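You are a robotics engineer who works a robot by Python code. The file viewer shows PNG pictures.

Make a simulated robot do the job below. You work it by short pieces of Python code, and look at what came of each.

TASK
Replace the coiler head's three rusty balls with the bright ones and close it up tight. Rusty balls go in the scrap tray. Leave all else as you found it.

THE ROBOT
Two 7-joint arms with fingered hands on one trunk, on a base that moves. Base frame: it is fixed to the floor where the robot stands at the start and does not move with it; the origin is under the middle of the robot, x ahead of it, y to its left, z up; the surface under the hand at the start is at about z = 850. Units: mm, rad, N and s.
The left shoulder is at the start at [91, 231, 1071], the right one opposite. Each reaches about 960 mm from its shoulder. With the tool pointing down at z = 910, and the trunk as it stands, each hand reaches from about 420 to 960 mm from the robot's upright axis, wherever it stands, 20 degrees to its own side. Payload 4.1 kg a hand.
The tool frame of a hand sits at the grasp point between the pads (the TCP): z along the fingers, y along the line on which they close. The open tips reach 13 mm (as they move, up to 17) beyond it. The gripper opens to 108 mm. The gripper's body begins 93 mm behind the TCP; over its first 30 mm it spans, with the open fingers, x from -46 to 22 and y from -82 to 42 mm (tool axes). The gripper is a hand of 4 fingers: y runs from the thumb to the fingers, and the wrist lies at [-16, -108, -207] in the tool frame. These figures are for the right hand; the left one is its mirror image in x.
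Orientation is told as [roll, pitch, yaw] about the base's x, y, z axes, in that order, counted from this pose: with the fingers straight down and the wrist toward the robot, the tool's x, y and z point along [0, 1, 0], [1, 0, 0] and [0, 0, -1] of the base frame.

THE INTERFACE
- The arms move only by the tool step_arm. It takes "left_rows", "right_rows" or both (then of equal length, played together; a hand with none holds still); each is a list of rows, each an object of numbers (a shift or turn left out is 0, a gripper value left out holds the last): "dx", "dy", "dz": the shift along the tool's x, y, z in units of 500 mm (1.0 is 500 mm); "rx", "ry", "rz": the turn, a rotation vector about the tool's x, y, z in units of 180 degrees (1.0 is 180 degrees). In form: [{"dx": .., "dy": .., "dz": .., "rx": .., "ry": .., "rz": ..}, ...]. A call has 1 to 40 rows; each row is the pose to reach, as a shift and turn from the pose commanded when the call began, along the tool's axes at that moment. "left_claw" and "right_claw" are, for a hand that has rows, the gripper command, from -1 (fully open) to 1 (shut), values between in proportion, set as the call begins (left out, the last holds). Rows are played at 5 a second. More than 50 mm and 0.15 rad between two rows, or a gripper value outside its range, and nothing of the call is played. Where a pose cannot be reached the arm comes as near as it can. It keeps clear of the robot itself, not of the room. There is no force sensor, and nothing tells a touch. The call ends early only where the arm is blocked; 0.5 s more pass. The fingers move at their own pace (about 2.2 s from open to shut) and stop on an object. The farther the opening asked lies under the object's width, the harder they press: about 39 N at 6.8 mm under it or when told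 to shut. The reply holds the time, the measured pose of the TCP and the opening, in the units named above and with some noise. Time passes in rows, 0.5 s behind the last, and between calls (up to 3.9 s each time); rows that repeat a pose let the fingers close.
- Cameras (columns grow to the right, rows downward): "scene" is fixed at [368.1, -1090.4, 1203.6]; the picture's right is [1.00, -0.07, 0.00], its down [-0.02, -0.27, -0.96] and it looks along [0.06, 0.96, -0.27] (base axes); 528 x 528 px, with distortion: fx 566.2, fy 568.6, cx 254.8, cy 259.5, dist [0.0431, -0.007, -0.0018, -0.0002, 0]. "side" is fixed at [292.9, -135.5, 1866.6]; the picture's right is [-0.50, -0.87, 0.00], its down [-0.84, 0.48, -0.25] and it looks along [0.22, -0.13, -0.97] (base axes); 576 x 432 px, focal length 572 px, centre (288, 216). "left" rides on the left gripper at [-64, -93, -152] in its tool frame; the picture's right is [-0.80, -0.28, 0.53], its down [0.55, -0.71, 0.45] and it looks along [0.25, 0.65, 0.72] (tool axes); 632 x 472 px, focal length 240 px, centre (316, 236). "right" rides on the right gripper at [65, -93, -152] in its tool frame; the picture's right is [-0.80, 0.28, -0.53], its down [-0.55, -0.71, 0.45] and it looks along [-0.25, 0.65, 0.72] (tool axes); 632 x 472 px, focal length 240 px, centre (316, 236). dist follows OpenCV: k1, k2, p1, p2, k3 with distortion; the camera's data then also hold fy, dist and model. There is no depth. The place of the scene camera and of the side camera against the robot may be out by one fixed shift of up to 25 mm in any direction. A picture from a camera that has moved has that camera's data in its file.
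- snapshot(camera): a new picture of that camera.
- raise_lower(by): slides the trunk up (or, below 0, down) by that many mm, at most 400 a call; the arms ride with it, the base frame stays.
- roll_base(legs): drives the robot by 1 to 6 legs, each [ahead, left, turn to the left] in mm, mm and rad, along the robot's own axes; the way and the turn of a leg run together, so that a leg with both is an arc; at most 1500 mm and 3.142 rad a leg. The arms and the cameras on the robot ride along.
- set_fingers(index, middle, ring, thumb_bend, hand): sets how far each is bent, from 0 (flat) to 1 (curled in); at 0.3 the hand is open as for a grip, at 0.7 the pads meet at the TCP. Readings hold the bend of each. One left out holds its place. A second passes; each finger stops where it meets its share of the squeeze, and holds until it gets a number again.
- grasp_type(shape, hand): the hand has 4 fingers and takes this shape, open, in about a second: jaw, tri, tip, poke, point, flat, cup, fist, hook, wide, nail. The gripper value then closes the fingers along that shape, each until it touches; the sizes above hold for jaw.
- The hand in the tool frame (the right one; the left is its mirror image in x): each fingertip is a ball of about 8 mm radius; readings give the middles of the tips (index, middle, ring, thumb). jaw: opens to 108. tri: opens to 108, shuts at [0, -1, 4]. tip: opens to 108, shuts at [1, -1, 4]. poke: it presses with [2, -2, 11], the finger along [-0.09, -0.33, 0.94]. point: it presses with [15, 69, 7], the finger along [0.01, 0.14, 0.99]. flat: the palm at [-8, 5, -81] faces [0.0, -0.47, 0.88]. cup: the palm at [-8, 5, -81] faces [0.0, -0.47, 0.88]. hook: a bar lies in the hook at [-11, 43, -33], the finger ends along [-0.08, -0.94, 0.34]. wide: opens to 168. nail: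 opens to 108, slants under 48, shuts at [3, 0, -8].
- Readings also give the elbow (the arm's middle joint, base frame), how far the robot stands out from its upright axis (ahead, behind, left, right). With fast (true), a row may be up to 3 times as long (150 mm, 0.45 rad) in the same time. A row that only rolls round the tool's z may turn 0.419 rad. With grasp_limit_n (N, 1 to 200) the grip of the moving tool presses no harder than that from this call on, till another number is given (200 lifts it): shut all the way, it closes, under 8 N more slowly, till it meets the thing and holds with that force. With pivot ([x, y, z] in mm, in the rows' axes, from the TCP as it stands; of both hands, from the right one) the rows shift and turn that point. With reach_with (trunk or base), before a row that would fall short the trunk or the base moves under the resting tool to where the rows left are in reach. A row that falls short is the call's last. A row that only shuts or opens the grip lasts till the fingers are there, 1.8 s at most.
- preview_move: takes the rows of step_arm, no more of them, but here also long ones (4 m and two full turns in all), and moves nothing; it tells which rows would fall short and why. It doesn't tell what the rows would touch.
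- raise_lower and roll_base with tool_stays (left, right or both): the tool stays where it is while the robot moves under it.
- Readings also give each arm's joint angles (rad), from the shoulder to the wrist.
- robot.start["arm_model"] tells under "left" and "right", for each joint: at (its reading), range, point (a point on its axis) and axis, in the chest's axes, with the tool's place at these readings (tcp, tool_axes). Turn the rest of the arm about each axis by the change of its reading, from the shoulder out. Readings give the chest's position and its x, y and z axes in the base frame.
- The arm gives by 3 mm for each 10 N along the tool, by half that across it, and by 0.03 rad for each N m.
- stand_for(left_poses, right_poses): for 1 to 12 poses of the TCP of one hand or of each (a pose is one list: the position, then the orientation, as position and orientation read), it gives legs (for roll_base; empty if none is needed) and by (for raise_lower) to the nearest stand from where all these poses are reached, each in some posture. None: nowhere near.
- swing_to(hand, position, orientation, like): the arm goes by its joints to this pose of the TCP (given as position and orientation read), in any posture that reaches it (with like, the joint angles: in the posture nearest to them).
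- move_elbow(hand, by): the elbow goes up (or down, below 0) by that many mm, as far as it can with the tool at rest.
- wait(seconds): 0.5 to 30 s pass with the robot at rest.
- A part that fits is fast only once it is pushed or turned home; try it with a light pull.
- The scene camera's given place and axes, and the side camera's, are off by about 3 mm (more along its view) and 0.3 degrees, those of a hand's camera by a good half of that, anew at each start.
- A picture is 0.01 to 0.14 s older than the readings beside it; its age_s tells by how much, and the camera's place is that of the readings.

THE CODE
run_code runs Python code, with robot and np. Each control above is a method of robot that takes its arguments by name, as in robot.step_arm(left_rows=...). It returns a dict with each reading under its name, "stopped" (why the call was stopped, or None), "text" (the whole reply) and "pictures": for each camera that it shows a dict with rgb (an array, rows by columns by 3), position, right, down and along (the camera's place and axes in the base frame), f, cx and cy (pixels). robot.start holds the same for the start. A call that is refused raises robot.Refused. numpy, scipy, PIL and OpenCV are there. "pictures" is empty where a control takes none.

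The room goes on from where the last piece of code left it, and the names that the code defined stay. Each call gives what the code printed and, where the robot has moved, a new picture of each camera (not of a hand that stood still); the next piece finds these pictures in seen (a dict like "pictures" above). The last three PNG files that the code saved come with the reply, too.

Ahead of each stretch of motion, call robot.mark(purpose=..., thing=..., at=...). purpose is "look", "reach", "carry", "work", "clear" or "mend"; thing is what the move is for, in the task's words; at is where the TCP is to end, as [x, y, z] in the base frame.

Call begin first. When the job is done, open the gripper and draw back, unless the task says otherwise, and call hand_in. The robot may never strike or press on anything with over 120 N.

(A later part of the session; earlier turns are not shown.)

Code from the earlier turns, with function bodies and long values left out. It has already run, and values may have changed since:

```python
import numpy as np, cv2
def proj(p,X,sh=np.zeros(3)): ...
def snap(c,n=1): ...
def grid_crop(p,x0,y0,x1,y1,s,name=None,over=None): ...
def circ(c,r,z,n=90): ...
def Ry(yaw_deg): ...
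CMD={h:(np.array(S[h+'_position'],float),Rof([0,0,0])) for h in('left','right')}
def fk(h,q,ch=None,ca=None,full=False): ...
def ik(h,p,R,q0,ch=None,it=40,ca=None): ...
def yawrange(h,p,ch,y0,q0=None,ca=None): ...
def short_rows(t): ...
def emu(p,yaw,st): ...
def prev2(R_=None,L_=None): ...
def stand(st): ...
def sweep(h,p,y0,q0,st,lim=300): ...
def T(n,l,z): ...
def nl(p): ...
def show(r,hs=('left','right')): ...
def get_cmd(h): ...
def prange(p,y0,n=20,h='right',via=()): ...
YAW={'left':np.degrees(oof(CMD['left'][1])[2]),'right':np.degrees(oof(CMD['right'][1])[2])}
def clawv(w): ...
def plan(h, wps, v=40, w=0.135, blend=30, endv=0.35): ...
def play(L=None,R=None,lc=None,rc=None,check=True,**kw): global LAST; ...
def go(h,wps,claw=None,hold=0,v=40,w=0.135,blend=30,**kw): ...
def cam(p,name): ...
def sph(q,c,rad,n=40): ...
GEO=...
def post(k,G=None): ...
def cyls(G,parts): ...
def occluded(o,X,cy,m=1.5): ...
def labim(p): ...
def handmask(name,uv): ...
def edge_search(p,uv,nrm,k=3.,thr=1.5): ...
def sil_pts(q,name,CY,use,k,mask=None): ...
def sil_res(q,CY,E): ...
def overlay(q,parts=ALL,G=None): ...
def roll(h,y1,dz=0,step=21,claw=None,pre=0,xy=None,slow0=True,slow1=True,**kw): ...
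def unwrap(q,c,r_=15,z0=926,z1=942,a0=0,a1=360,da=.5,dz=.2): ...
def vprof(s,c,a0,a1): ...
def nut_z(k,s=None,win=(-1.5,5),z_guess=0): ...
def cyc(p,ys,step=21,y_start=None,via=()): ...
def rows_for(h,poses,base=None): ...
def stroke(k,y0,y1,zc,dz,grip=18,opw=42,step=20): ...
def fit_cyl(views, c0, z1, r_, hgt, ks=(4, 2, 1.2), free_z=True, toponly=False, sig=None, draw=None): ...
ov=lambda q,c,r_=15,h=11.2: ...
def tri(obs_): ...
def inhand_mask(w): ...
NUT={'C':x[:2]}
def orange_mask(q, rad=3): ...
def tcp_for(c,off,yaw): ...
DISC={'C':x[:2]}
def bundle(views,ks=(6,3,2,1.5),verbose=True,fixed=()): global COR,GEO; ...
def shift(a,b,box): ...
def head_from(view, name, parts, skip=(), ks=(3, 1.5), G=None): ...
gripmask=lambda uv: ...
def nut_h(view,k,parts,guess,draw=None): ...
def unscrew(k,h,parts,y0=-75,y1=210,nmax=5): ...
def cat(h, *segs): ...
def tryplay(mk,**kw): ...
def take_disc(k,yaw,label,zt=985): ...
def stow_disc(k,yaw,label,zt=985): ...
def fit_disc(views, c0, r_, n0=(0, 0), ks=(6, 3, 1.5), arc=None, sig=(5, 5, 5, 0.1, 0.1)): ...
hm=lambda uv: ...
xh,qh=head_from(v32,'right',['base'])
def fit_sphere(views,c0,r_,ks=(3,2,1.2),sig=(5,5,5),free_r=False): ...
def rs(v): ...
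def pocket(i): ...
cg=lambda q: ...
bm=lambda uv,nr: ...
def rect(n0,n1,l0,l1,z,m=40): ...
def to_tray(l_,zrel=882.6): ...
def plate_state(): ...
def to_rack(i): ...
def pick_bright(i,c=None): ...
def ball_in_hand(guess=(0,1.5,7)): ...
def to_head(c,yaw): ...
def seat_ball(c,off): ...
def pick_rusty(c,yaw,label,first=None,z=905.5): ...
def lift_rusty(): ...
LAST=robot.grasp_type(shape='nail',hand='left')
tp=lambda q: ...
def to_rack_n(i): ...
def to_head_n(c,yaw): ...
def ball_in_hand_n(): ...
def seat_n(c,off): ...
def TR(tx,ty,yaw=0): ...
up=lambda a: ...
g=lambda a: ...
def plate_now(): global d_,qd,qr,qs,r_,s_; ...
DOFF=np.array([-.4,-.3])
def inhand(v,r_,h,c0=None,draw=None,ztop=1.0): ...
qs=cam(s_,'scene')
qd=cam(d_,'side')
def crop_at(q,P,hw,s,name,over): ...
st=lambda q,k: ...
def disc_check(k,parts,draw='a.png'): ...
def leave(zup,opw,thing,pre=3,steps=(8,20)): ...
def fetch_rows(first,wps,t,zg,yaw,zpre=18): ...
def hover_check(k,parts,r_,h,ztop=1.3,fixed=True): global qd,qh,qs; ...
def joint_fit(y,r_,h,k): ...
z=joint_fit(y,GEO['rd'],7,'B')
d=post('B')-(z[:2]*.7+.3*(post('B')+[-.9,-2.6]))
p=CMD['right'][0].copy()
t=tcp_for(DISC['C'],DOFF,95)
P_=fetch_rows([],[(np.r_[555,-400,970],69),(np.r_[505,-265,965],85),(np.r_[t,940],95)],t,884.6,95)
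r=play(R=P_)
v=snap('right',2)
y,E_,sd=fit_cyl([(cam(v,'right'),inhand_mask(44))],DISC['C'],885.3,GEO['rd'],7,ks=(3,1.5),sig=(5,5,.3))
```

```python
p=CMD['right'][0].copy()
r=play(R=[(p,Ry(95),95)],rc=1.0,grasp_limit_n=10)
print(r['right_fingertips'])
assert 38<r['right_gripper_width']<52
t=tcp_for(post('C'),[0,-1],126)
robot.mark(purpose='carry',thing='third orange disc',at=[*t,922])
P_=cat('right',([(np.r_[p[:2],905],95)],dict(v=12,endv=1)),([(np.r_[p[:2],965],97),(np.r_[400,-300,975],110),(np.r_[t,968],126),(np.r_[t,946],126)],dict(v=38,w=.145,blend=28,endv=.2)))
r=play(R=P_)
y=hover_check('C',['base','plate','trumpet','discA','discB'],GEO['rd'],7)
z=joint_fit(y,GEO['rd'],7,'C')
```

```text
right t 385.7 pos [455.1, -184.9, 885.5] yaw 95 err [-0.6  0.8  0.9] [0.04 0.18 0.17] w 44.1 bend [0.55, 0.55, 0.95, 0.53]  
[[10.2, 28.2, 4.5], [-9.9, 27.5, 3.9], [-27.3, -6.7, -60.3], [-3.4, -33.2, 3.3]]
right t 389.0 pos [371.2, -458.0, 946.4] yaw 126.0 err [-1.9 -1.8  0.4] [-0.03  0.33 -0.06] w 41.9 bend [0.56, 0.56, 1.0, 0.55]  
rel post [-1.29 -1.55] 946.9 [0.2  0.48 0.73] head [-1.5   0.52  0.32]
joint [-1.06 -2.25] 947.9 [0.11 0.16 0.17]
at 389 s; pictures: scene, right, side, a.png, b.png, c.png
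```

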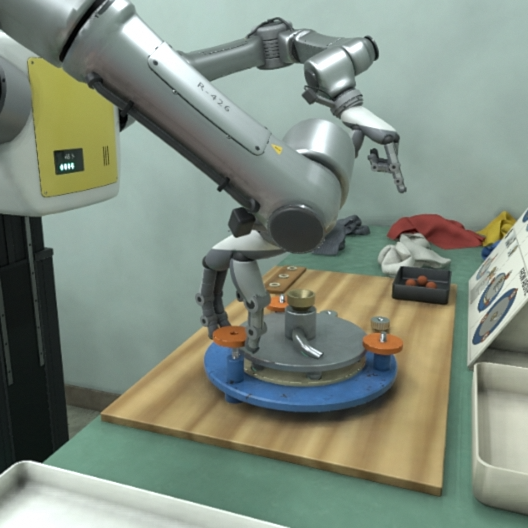

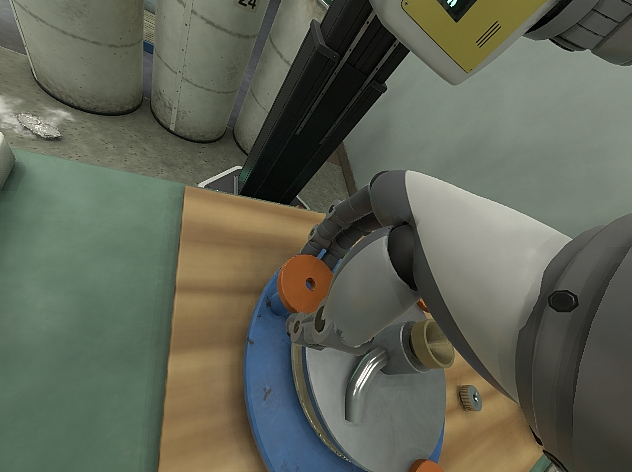

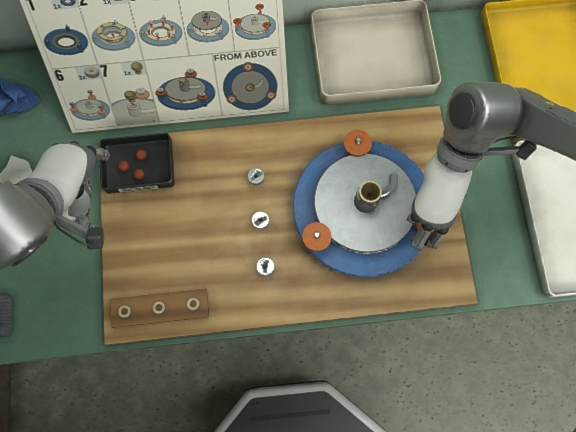

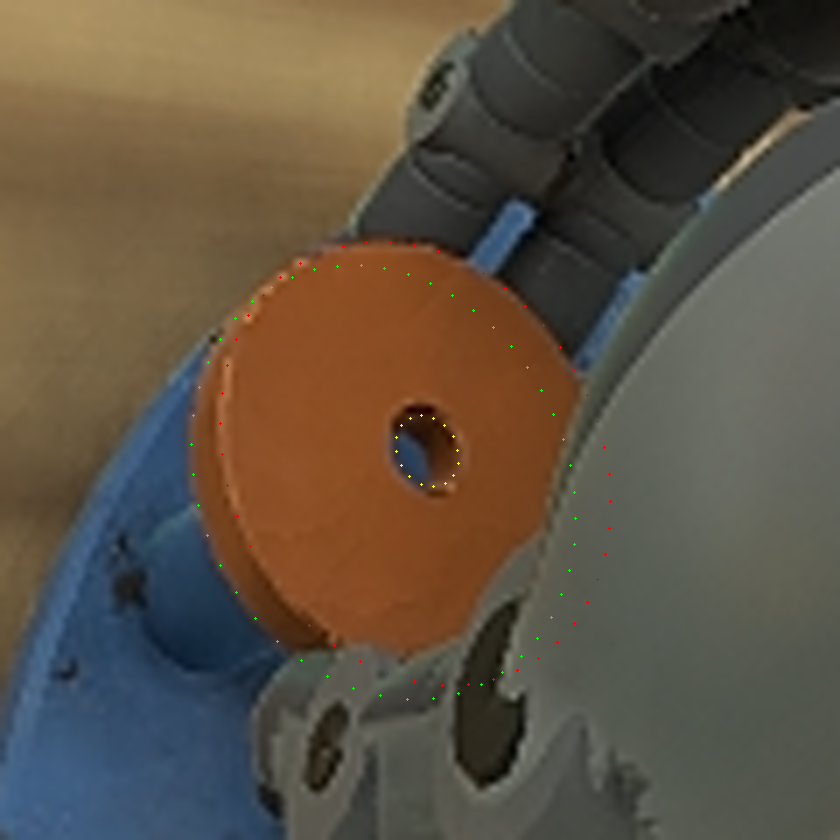

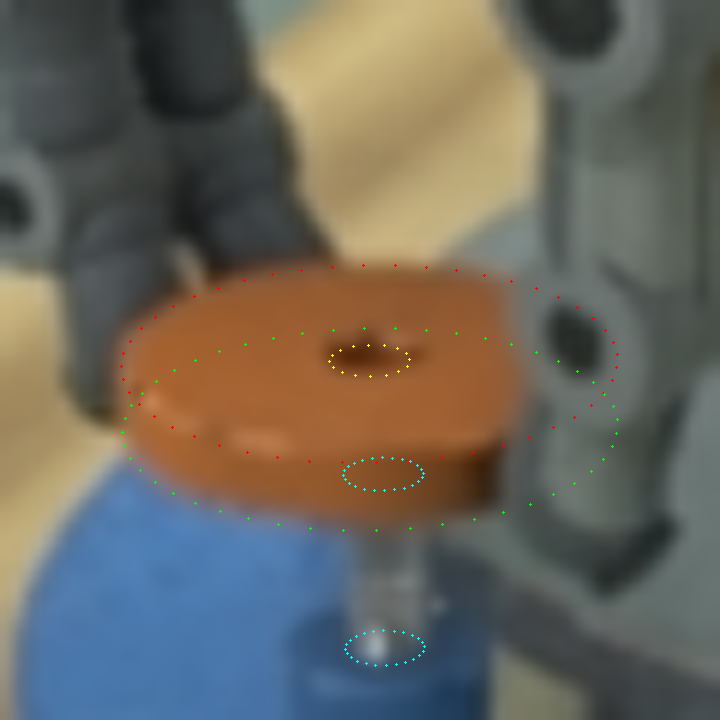

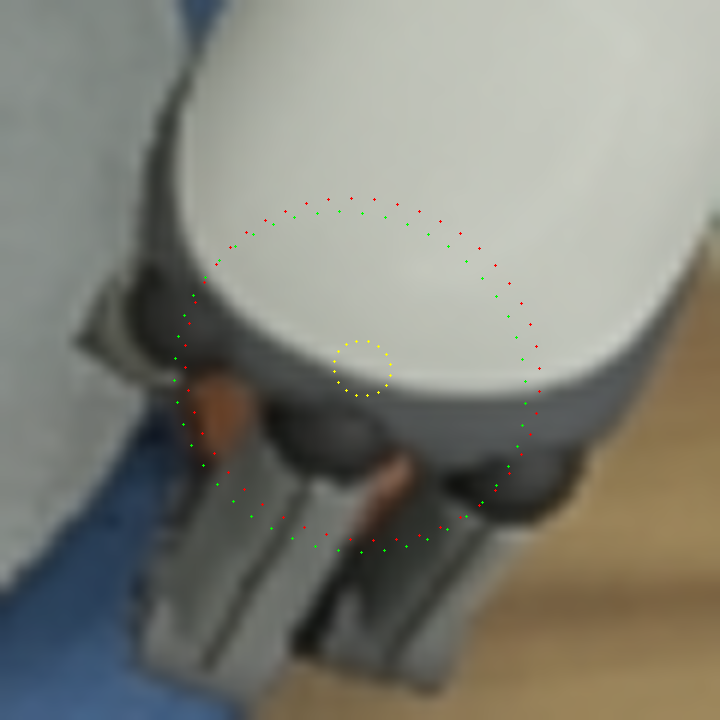

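```python
d=np.array([1.3,2.1])
p=CMD['right'][0].copy(); t=p[:2]+d
r=play(R=[(np.r_[p[:2]+d*.8,945],Ry(126),126)]+[(np.r_[t,z_],Ry(126),126) for z_ in (943.5,941,938.5,935.5,931,926,923,921.8)])
y=disc_check('C',['base','plate','trumpet','discB'])
d_=snap('side',6); qd=cam(d_,'side'); qs=cam(snap('scene',6),'scene')
for k in 'CAB':
    y,E_,sd=fit_cyl([(qd,None)],NUT[k],877.5,GEO['rn'],11.1,ks=(3,1.5),sig=(5,5,.2)); print(k,np.round(NUT[k],1),y.round(1),sd.round(2))
```

```text
right t 391.3 pos [373.4, -455.6, 923.3] yaw 126 err [-1.  -1.5  1.5] [-0.1   0.43 -0.06] w 41.7 bend [0.56, 0.56, 1.0, 0.55]  
disc rel post [-0.16  1.  ] 922.4 [0.21 0.53 0.8 ] head [-0.28  1.04 -0.67]
C [ 454.7 -184. ] [ 456.7 -185.2  877.5] [0.19 0.2  0.2 ]
A [ 533.6 -218.4] [ 535.7 -218.9  877.5] [0.24 0.22 0.2 ]
B [ 611.4 -252. ] [ 611.7 -252.4  877.5] [0.22 0.24 0.2 ]
at 391 s; pictures: scene, right, side, a.png
```

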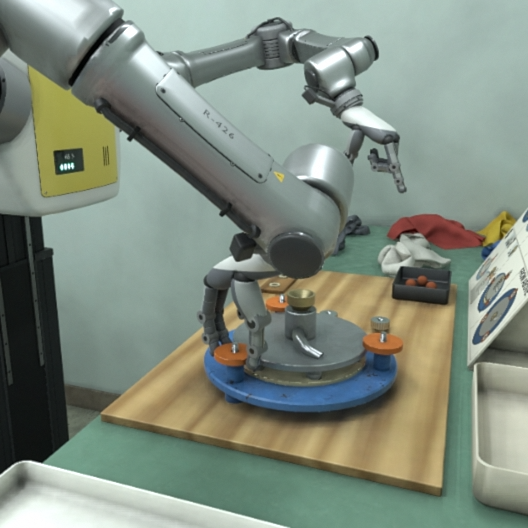

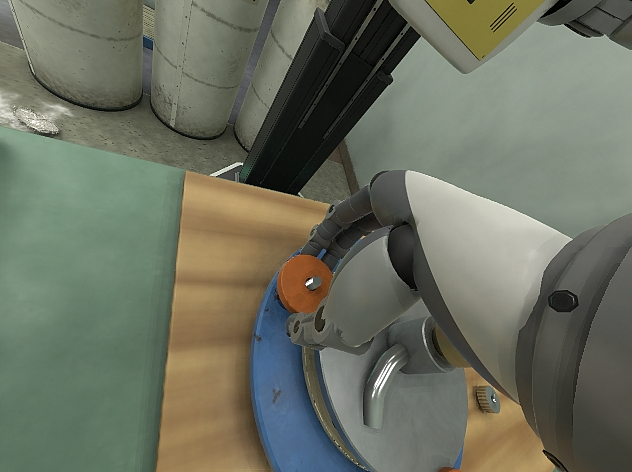

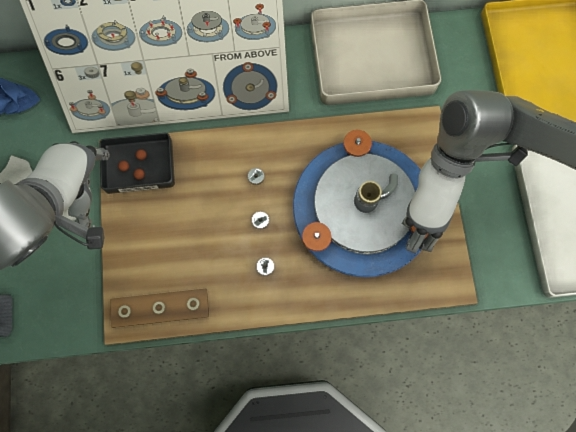

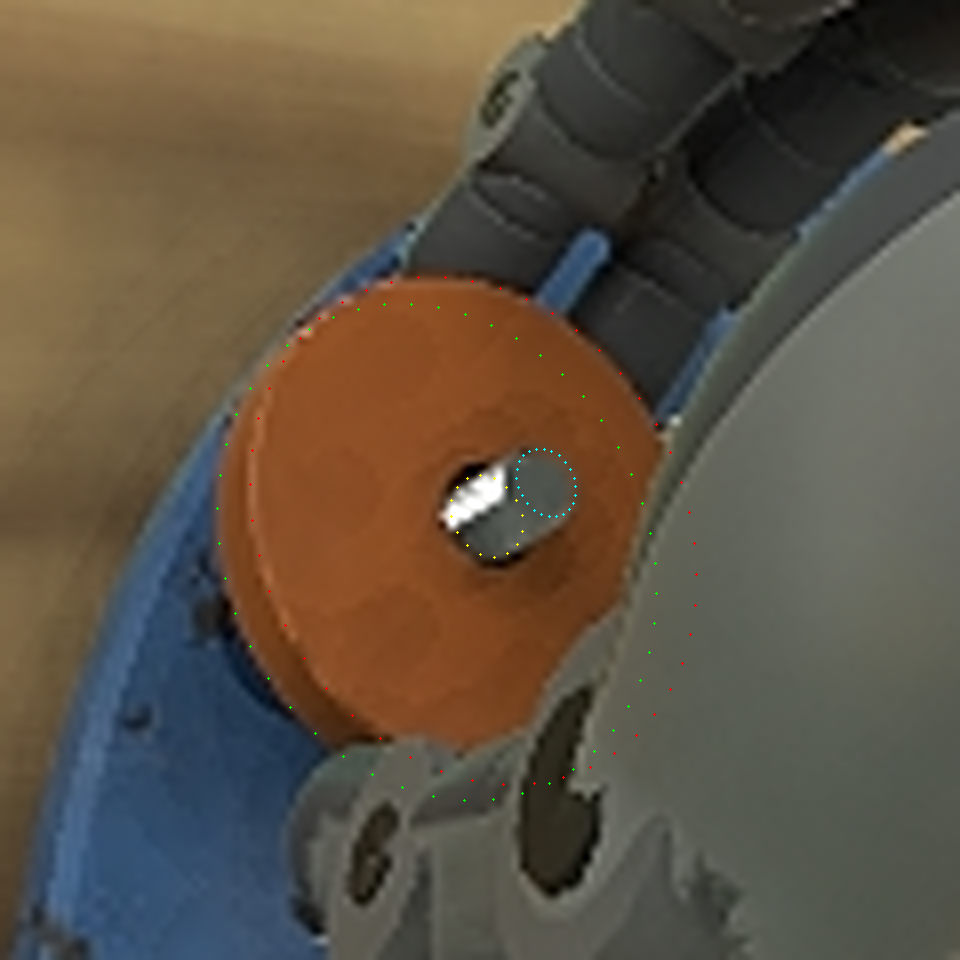

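```python
p=CMD['right'][0].copy()
robot.mark(purpose='clear',thing='third orange disc',at=[p[0],p[1],952])
r=play(R=[(p+[0,0,dz],Ry(126),126) for dz in (.5,1,1.5,8,20,31)],rc=clawv(67))
NUT['C']=np.array([455.7,-184.8]); NOFF=np.array([.3,-1.3])
t=tcp_for(NUT['C'],NOFF,150)
robot.mark(purpose='reach',thing='first knurled nut',at=[*t,875.3])
P_=fetch_rows([],[(np.r_[376,-420,968],129),(np.r_[402,-290,962],139),(np.r_[t,930],150)],t,875.3,150,zpre=24)
print(len(P_))
r=play(R=P_,rc=clawv(44))
v=snap('right',2); q=cam(v,'right')
y,E_,sd=fit_cyl([(q,gripmask)],NUT['C'],877.5,GEO['rn'],11.1,ks=(3,1.5),sig=(5,5,.3)); print(y.round(1),sd.round(2),(y[:2]-np.array(r['right_position'][:2])).round(1))
grid_crop(q,250,220,370,340,7,'a.png',ov(q,y))
```

```text
right t 393.9 pos [373.5, -454.9, 952.6] yaw 126 err [-0.9 -0.8 -0.2] [-0.12  0.27 -0.06] w 66.2 bend [0.45, 0.45, 0.95, 0.46]  
13
right t 397.1 pos [455.2, -183.9, 876.2] yaw 150.0 err [ 0.5 -0.   0.9] [-0.21 -0.01 -0.06] w 43.3 bend [0.53, 0.54, 0.95, 0.54]  
[ 455.3 -184.4  877.5] [0.19 0.24 0.3 ] [ 0.1 -0.5]
at 397 s; pictures: scene, right, side, a.png
```

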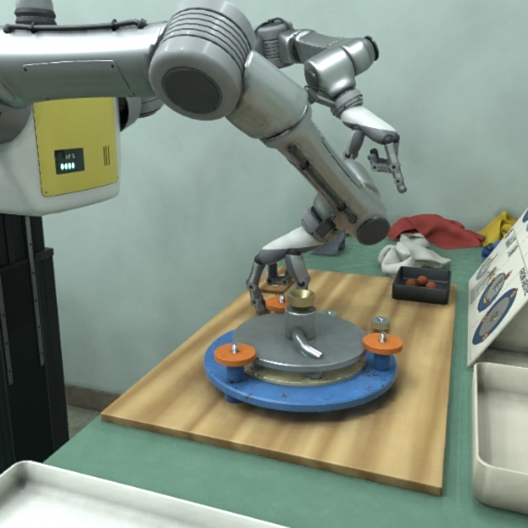

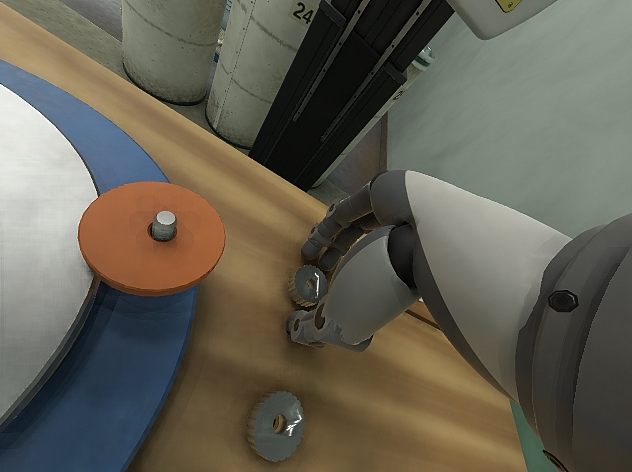

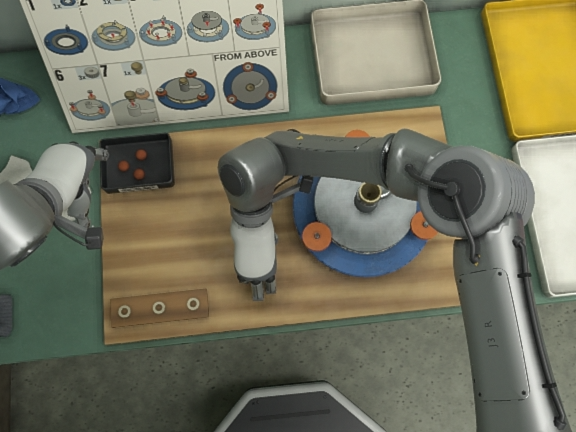

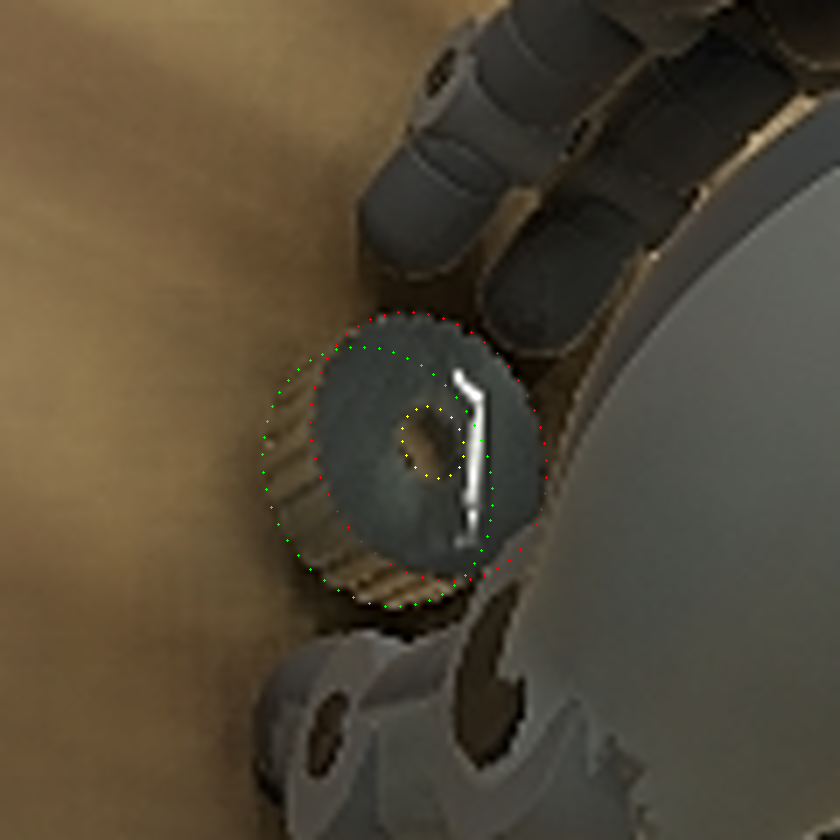

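```python
p=CMD['right'][0].copy()
r=play(R=[(p,Ry(150),150)],rc=1.0,grasp_limit_n=18)
print(r['right_fingertips'])
assert 15<r['right_gripper_width']<31
t=tcp_for(post('C'),NOFF,205)+[1,1.2]
robot.mark(purpose='carry',thing='first knurled nut',at=[*t,943])
P_=cat('right',([(np.r_[p[:2],898],150)],dict(v=14,endv=1)),([(np.r_[p[:2]+[-8,-5],970],158),(np.r_[398,-300,978],180),(np.r_[t,975],205),(np.r_[t,954],205)],dict(v=38,w=.145,blend=28,endv=.2)))
r=play(R=P_)
GEO['hn']=11.1
def hover_nut(k,parts):
    global qs,qd,qh
    v=snap('right',3); xh,qh=head_from(v,'right',parts)
    z=LAST['right_position'][2]+1.5
    y,E_,sd=fit_cyl([(qh,gripmask)],post(k),z,GEO['rn'],11.1,ks=(4,2,1.3),sig=(5,5,1.)); print('rel post',(y[:2]-post(k)).round(2),y[2].round(1),sd.round(2),'head',xh[:3].round(2))
    qs=cam(snap('scene',6),'scene'); qd=cam(snap('side',6),'side')
    z,E_,sd=fit_cyl([(qh,gripmask),(qs,None)],y[:2],y[2],GEO['rn'],11.1,ks=(2,1.3),sig=(5,5,1.5)); print('joint',(z[:2]-post(k)).round(2),z[2].round(1),sd.round(2))
    grid_crop(qh,260,235,355,330,8,'a.png',ov(qh,y))
    crop_at(qs,y,25,15,'b.png',ov(qs,y)+st(qs,k)+[(proj(qs,circ(y,8,y[2]-17.5,24)),(255,0,255))]); crop_at(qd,y,25,12,'c.png',ov(qd,y))
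    return y,z
DP=['base','plate','trumpet','discA','discB','discC']
y,z=hover_nut('C',DP)
```

```text
right t 398.8 pos [455.2, -184.0, 876.3] yaw 150 err [ 0.5 -0.1  1. ] [-0.21 -0.01 -0.06] w 21.6 bend [0.61, 0.64, 0.99, 0.62]  
[[10.0, 19.3, 4.2], [-9.8, 17.1, 3.1], [-27.0, -6.4, -65.0], [-1.0, -18.8, 3.0]]
right t 402.3 pos [374.1, -457.4, 955.8] yaw 205.0 err [ 0.7 -1.3  1.8] [-0.07  0.16  0.01] w 21.4 bend [0.62, 0.64, 1.0, 0.62]  
rel post [ 0.33 -2.82] 957.6 [0.63 0.14 0.79] head [ 0.11 -0.4   0.62]
joint [ 0.31 -2.84] 957.5 [0.14 0.14 0.13]
at 402 s; pictures: scene, right, side, a.png, b.png, c.png
```

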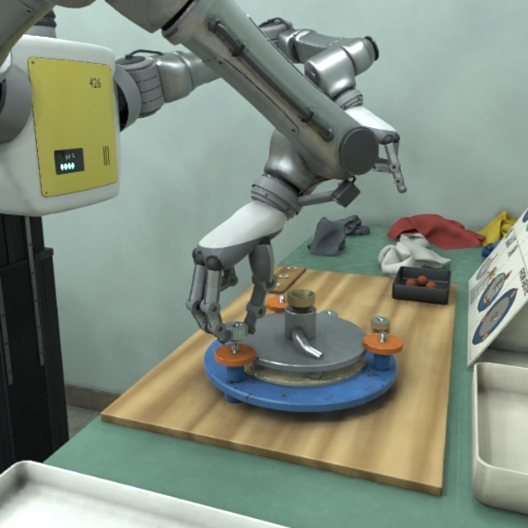

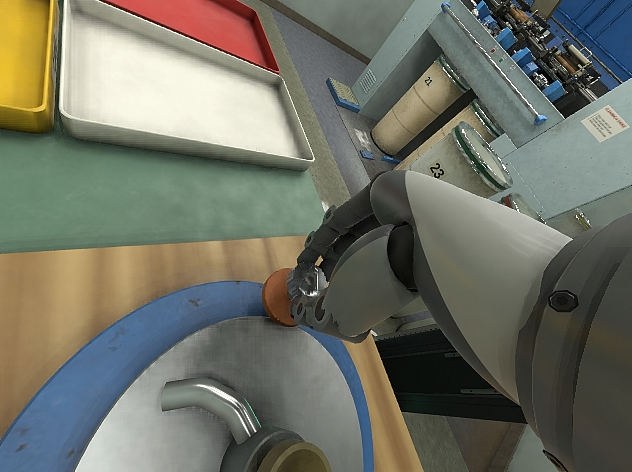

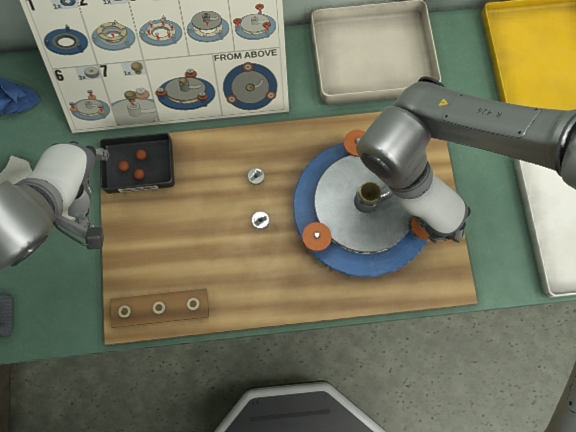

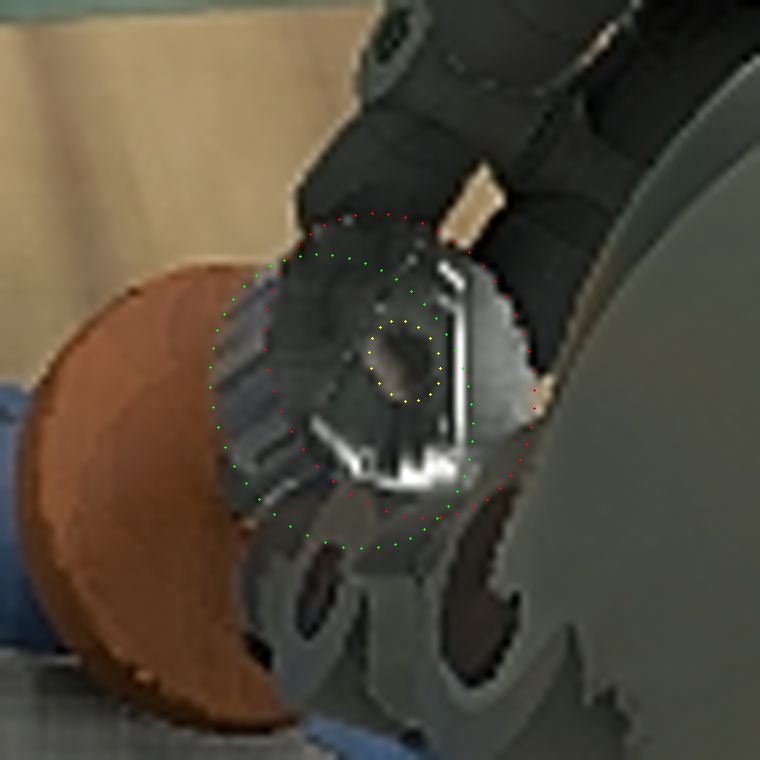

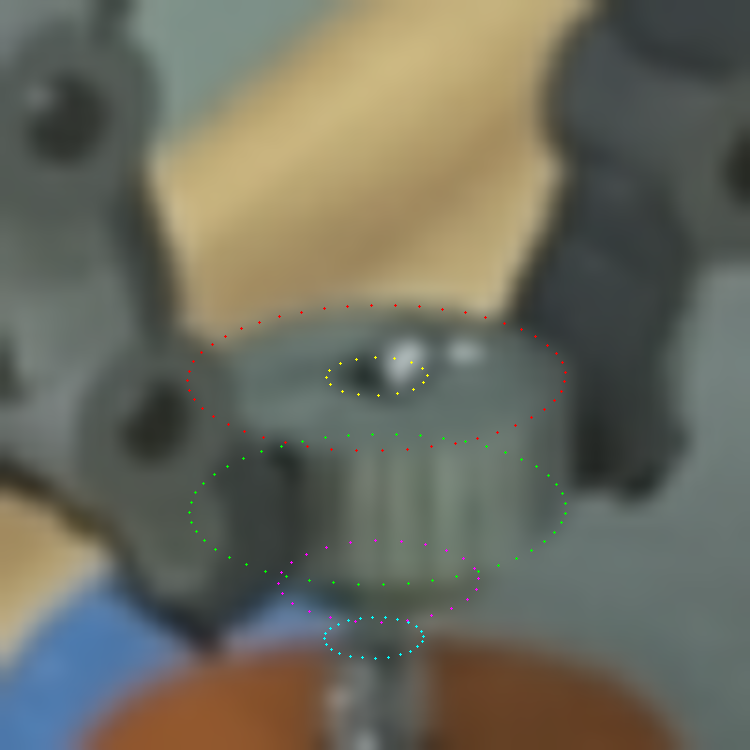

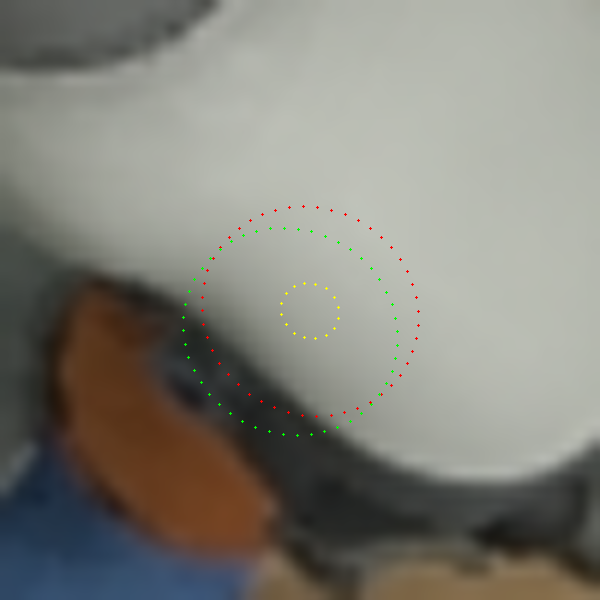

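```python
OFFS={}
_cyls=cyls
def cyls(G,parts):
    D=_cyls(G,parts)
    return {k:((v[0]+OFFS[k],)+tuple(v[1:]) if k in OFFS else v) for k,v in D.items()}
v=snap('right',4)
for nm,off,parts in [('base',{},['base']),('shifted',{k:np.array([1.05,.6]) for k in('plate','hub','trumpet')},['base','plate','trumpet']),('plain',{},['base','plate','trumpet'])]:
    OFFS.clear(); OFFS.update(off)
    xh,qh=head_from(v,'right',parts)
    y,E_,sd=fit_cyl([(qh,gripmask),(qs,None)],post('C')+[.3,-2.8],957.5,GEO['rn'],11.1,ks=(2,1.3),sig=(5,5,1.5)); print(nm,(y[:2]-post('C')).round(2),y[2].round(1),sd.round(2),'head',xh[:3].round(2))
OFFS.clear(); OFFS.update({k:np.array([1.05,.6]) for k in('plate','hub','trumpet')})
```

```text
base [ 0.25 -2.69] 957.4 [0.14 0.14 0.13] head [ 0.03 -0.75  0.57]
shifted [ 0.53 -2.55] 957.3 [0.14 0.14 0.13] head [-0.72 -0.86  0.51]
plain [ 0.26 -2.77] 957.5 [0.14 0.14 0.13] head [ 0.08 -0.56  0.49]
at 402 s; pictures: none, as the robot has not moved
```

```python
d=np.array([-.35,2.65])
p=CMD['right'][0].copy(); t=p[:2]+d
r=play(R=[(np.r_[p[:2]+d*.8,952.5],Ry(205),205)]+[(np.r_[t,z_],Ry(205),205) for z_ in (950.8,948.5,946,943.5,941.8,941.0)])
y,z=hover_nut('C',DP); print('height',z[2]-GEO['zn1'], nut_z('C',z_guess=4))
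```

```text
right t 404.2 pos [372.2, -453.0, 943.6] yaw 205 err [-0.8  0.4  2.6] [-0.22  0.21 -0.04] w 21.3 bend [0.61, 0.64, 1.0, 0.61]  
rel post [0.21 0.47] 945.5 [0.63 0.14 0.79] head [-0.77 -1.44 -0.04]
joint [0.07 0.41] 945.2 [0.15 0.15 0.14]
height 4.820243298181595 [np.float64(5.49), np.float64(4.92)]
at 404 s; pictures: scene, right, side, a.png, b.png, c.png
```

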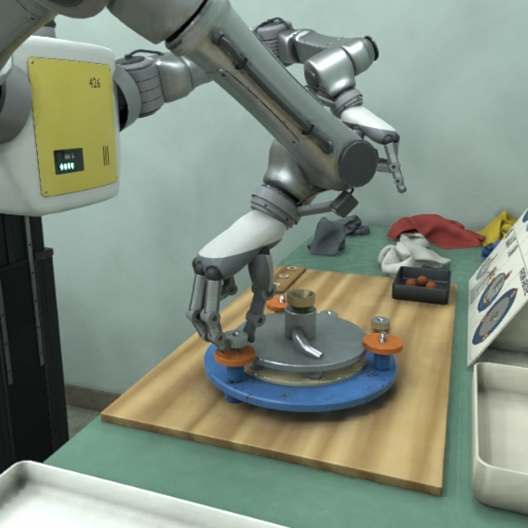

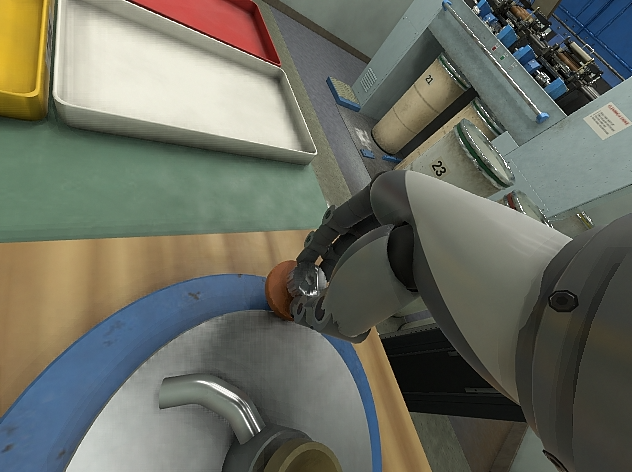

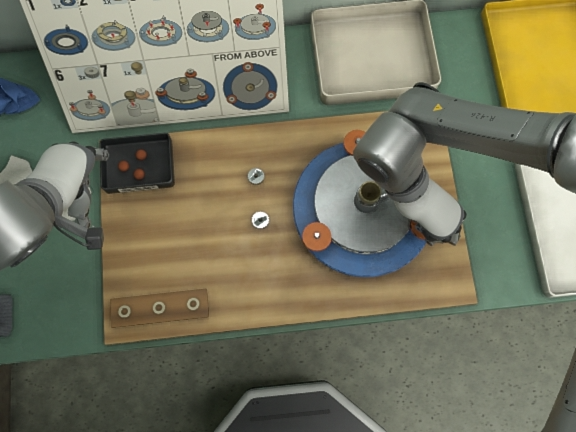

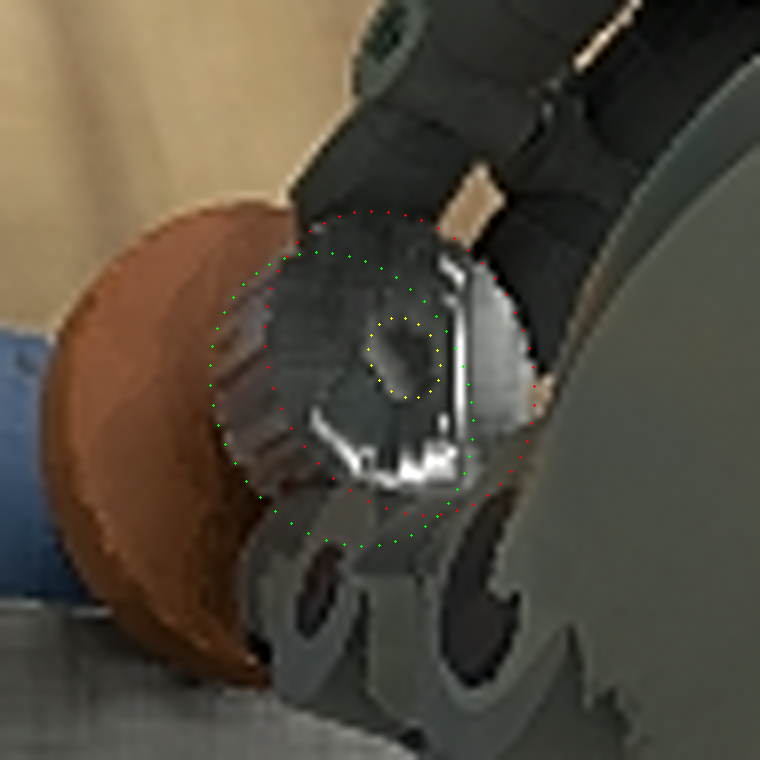

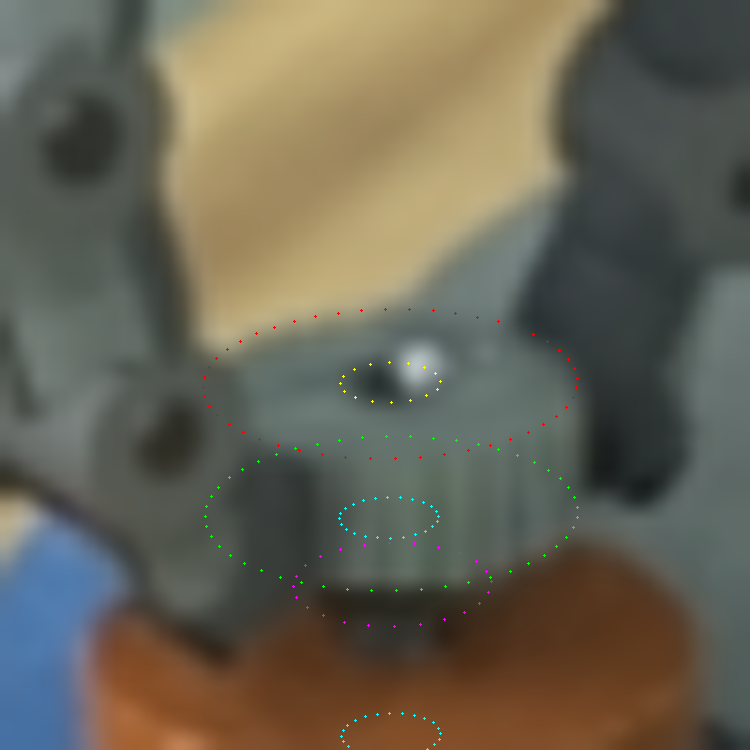

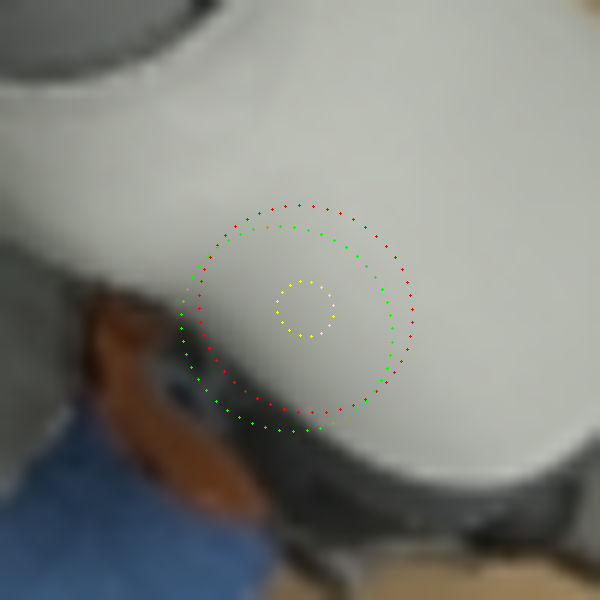

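```python
def tips_centre():
    T_=np.array(LAST['right_fingertips'])[[0,1,3],:2]
    A=2*(T_[1:]-T_[0]); b=(T_[1:]**2).sum(1)-(T_[0]**2).sum(); return np.linalg.solve(A,b)
print(tips_centre())
def turn(y1,dz,off,c1=None,step=20,claw=None,pre=0,**kw):
    # rolls about the point 'off' of the tool; that point drifts to c1 if given
    p0=CMD['right'][0]; y0=YAW['right']; D=y1-y0; n=1
    while True:
        prof=np.ones(n)
        if n>=3: prof[0]=.45; prof[1]=min(prof[1],.8); prof[-1]=.45; prof[-2]=min(prof[-2],.8)
        if abs(D)*prof.max()/prof.sum()<=step: break
        n+=1
    f=np.cumsum(prof)/prof.sum(); c0=p0[:2]+(Ry(y0)@np.r_[off,0])[:2]; c1=c0 if c1 is None else np.array(c1)
    P_=[(p0.copy(),Ry(y0),y0)]*pre+[(np.r_[tcp_for(c0+(c1-c0)*s,off,y0+D*s),p0[2]+dz*s],Ry(y0+D*s),y0+D*s) for s in f]
    return play(R=P_,rc=claw,**kw)
robot.mark(purpose='work',thing='first knurled nut',at=[*post('C'),939])
r=turn(-80,-1.2,[2.2,1.0],c1=post('C')+[0,.8])
print(tips_centre())
v=snap('right',3); print(nut_h(v,'C',DP,[3,4,5],'a.png'), nut_z('C',z_guess=3))
```

```text
[2.50337243 0.51803519]
right t 408.2 pos [369.0, -457.6, 942.2] yaw -80.0 err [-2.3 -2.   2.4] [-0.06 -0.3   0.3 ] w 21.9 bend [0.62, 0.66, 1.0, 0.61]  
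[2.28351268 0.38435571]
(3.51, 10.9) [np.float64(6.89), np.float64(4.47)]
at 408 s; pictures: scene, right, side, a.png
```

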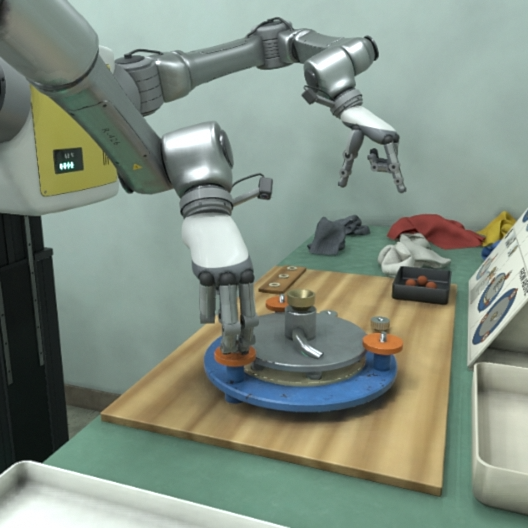

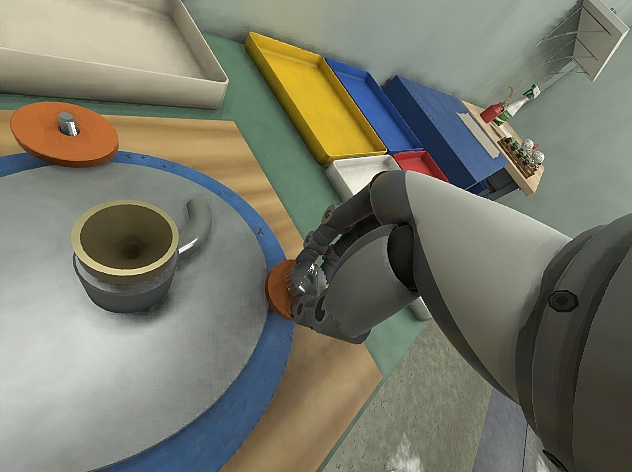

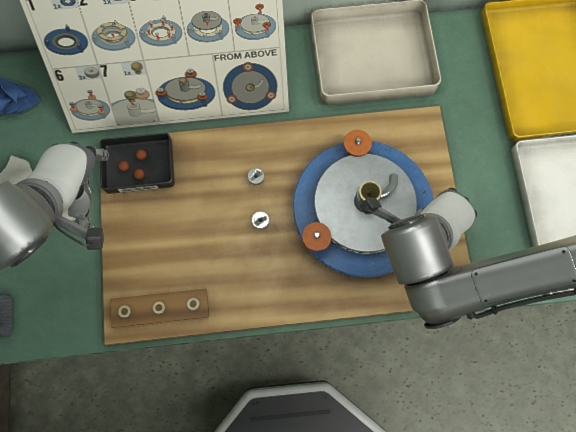

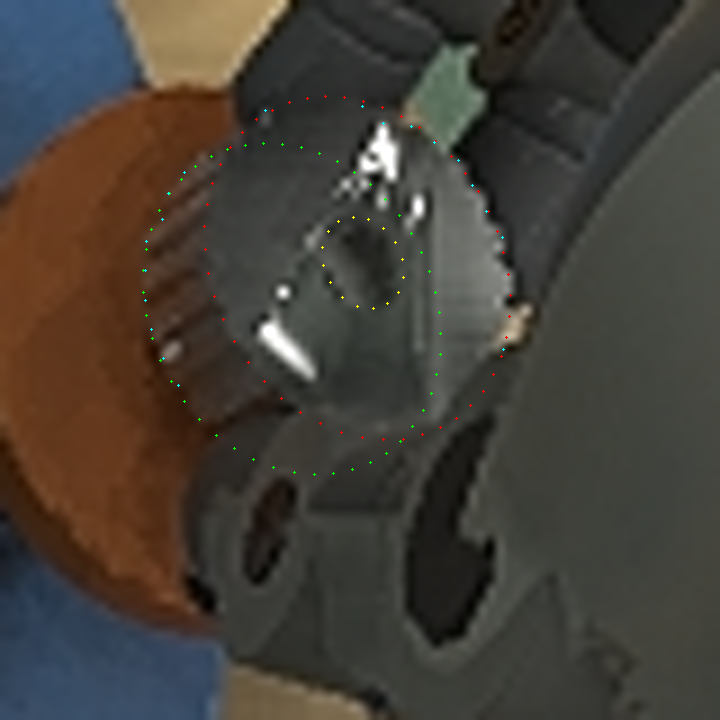

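```python
BIAS={'C':np.array([.6,1.2]),'A':np.array([0,1.]),'B':np.array([0,1.])}
def wind_back(k,y0,zc,opw=42):
    return roll('right',y0,dz=zc-CMD['right'][0][2],xy=post(k)+BIAS[k],step=22,claw=clawv(opw),pre=1)
def drive(k,y1,dz,grip=18,step=20,pre=1):
    return roll('right',y1,dz=dz,step=step,claw=1.0,pre=pre,grasp_limit_n=grip)
H=3.9
r=wind_back('C',205,938+H); print('scene height',nut_z('C',z_guess=2.5,win=(-1.5,3.5)))
v=snap('right',3); print(nut_h(v,'C',DP,[3,4,5],'a.png'))
qs=cam(snap('scene',6),'scene'); crop_at(qs,np.r_[post('C'),935],25,15,'b.png',ov(qs,np.r_[post('C'),GEO['zn1']+H]))
```

```text
right t 413.5 pos [375.4, -457.2, 942.5] yaw 205.0 err [ 1.1 -1.4  0.6] [0.   0.   0.24] w 43.0 bend [0.54, 0.54, 0.95, 0.53]  
scene height [np.float64(4.24), np.float64(4.32)]
(3.93, 11.6)
at 413 s; pictures: scene, right, side, a.png, b.png
```

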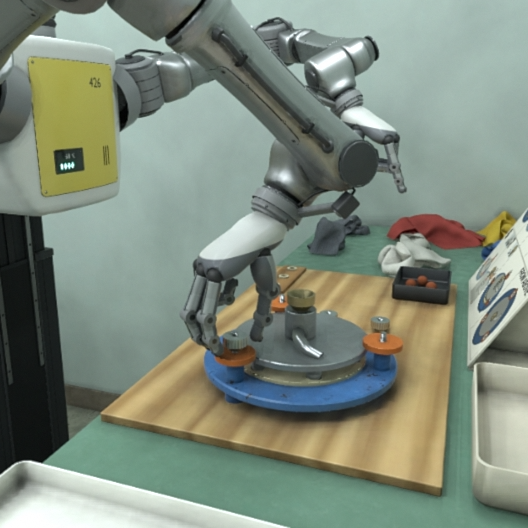

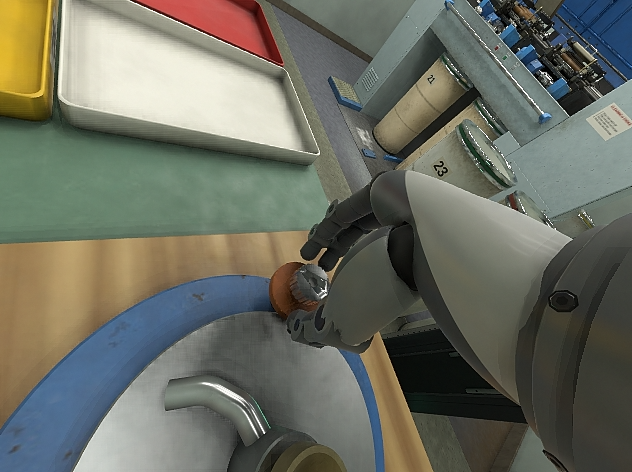

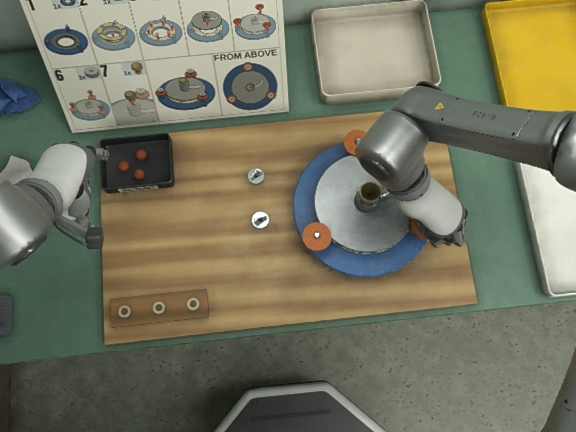

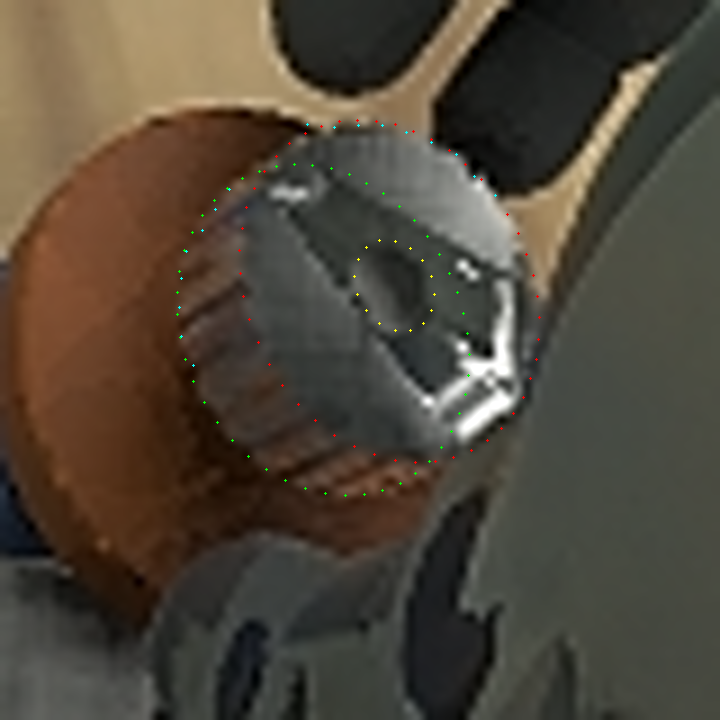

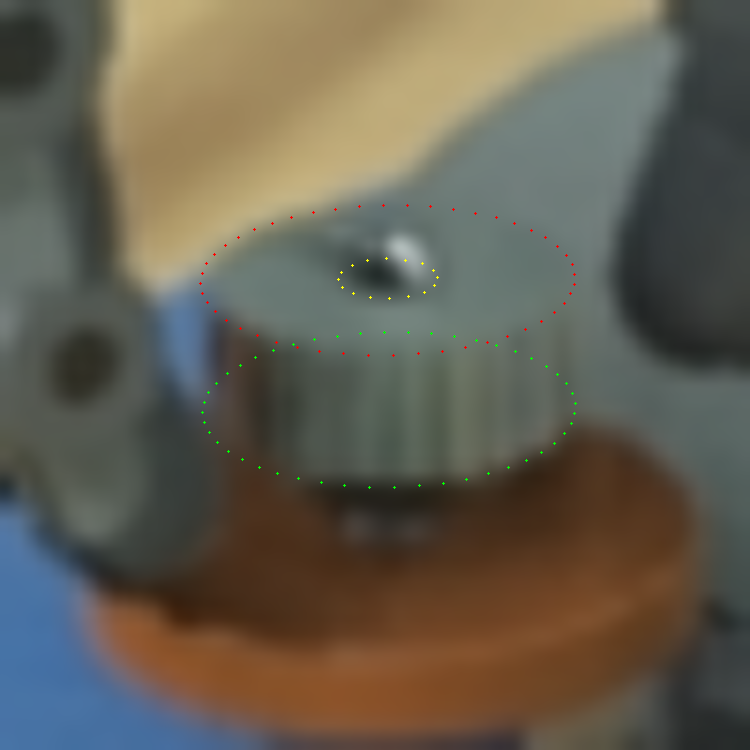

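```python
H=3.92
for i in range(3):
    y0=YAW['right']; dH=1.25*(y0+86)/360
    r=drive('C',-86,-dH); H-=dH
    r=wind_back('C',216,938+H)
    sz=nut_z('C',z_guess=H,win=(-1.5,2)); hh=nut_h(snap('right',3),'C',DP,[H-1,H,H+1],'a.png')
    print('expected',round(H,2),'scene',np.round(np.array(sz)-[.33,.40],2),'hand',hh)
    if abs(np.mean(sz)-.36-H)>.5: break
qs=cam(snap('scene',6),'scene'); crop_at(qs,np.r_[post('C'),935],25,15,'b.png',ov(qs,np.r_[post('C'),GEO['zn1']+H]))
```

```text
right t 418.9 pos [373.6, -457.5, 941.0] yaw -86.0 err [-0.7 -1.7  0.1] [ 0.06 -0.05 -0.34] w 21.4 bend [0.64, 0.64, 1.0, 0.6]  
right t 424.2 pos [374.2, -456.3, 940.4] yaw 216.0 err [-0.1 -0.5 -0.5] [0.11 0.15 0.19] w 43.6 bend [0.55, 0.55, 0.95, 0.53]  
expected 2.91 scene [2.71 2.82] hand (2.85, 11.1)
right t 428.8 pos [374.4, -457.7, 940.8] yaw -86.0 err [ 0.1 -1.9  0.9] [ 1.1000e-01 -7.0000e-02  1.0342e+02] w 21.8 bend [0.63, 0.64, 1.0, 0.6]  
right t 433.6 pos [374.1, -456.9, 940.7] yaw 216.0 err [-0.2 -1.1  0.8] [8.0000e-02 3.9000e-01 1.0315e+02] w 43.6 bend [0.55, 0.55, 0.95, 0.53]  
expected 1.86 scene [1.96 2.02] hand (2.82, 8.7)
right t 439.1 pos [374.7, -457.0, 940.2] yaw -86.0 err [ 0.4 -1.2  1.4] [ -0.22  -0.33 103.3 ] w 21.0 bend [0.64, 0.64, 1.0, 0.59]  
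right t 443.9 pos [373.4, -456.9, 938.3] yaw 216.0 err [-0.9 -1.1 -0.5] [1.0000e-02 2.0000e-01 1.0355e+02] w 42.7 bend [0.54, 0.55, 0.95, 0.53]  
expected 0.81 scene [1.11 1.22] hand (0.77, 11.7)
at 444 s; pictures: scene, right, side, a.png, b.png
```

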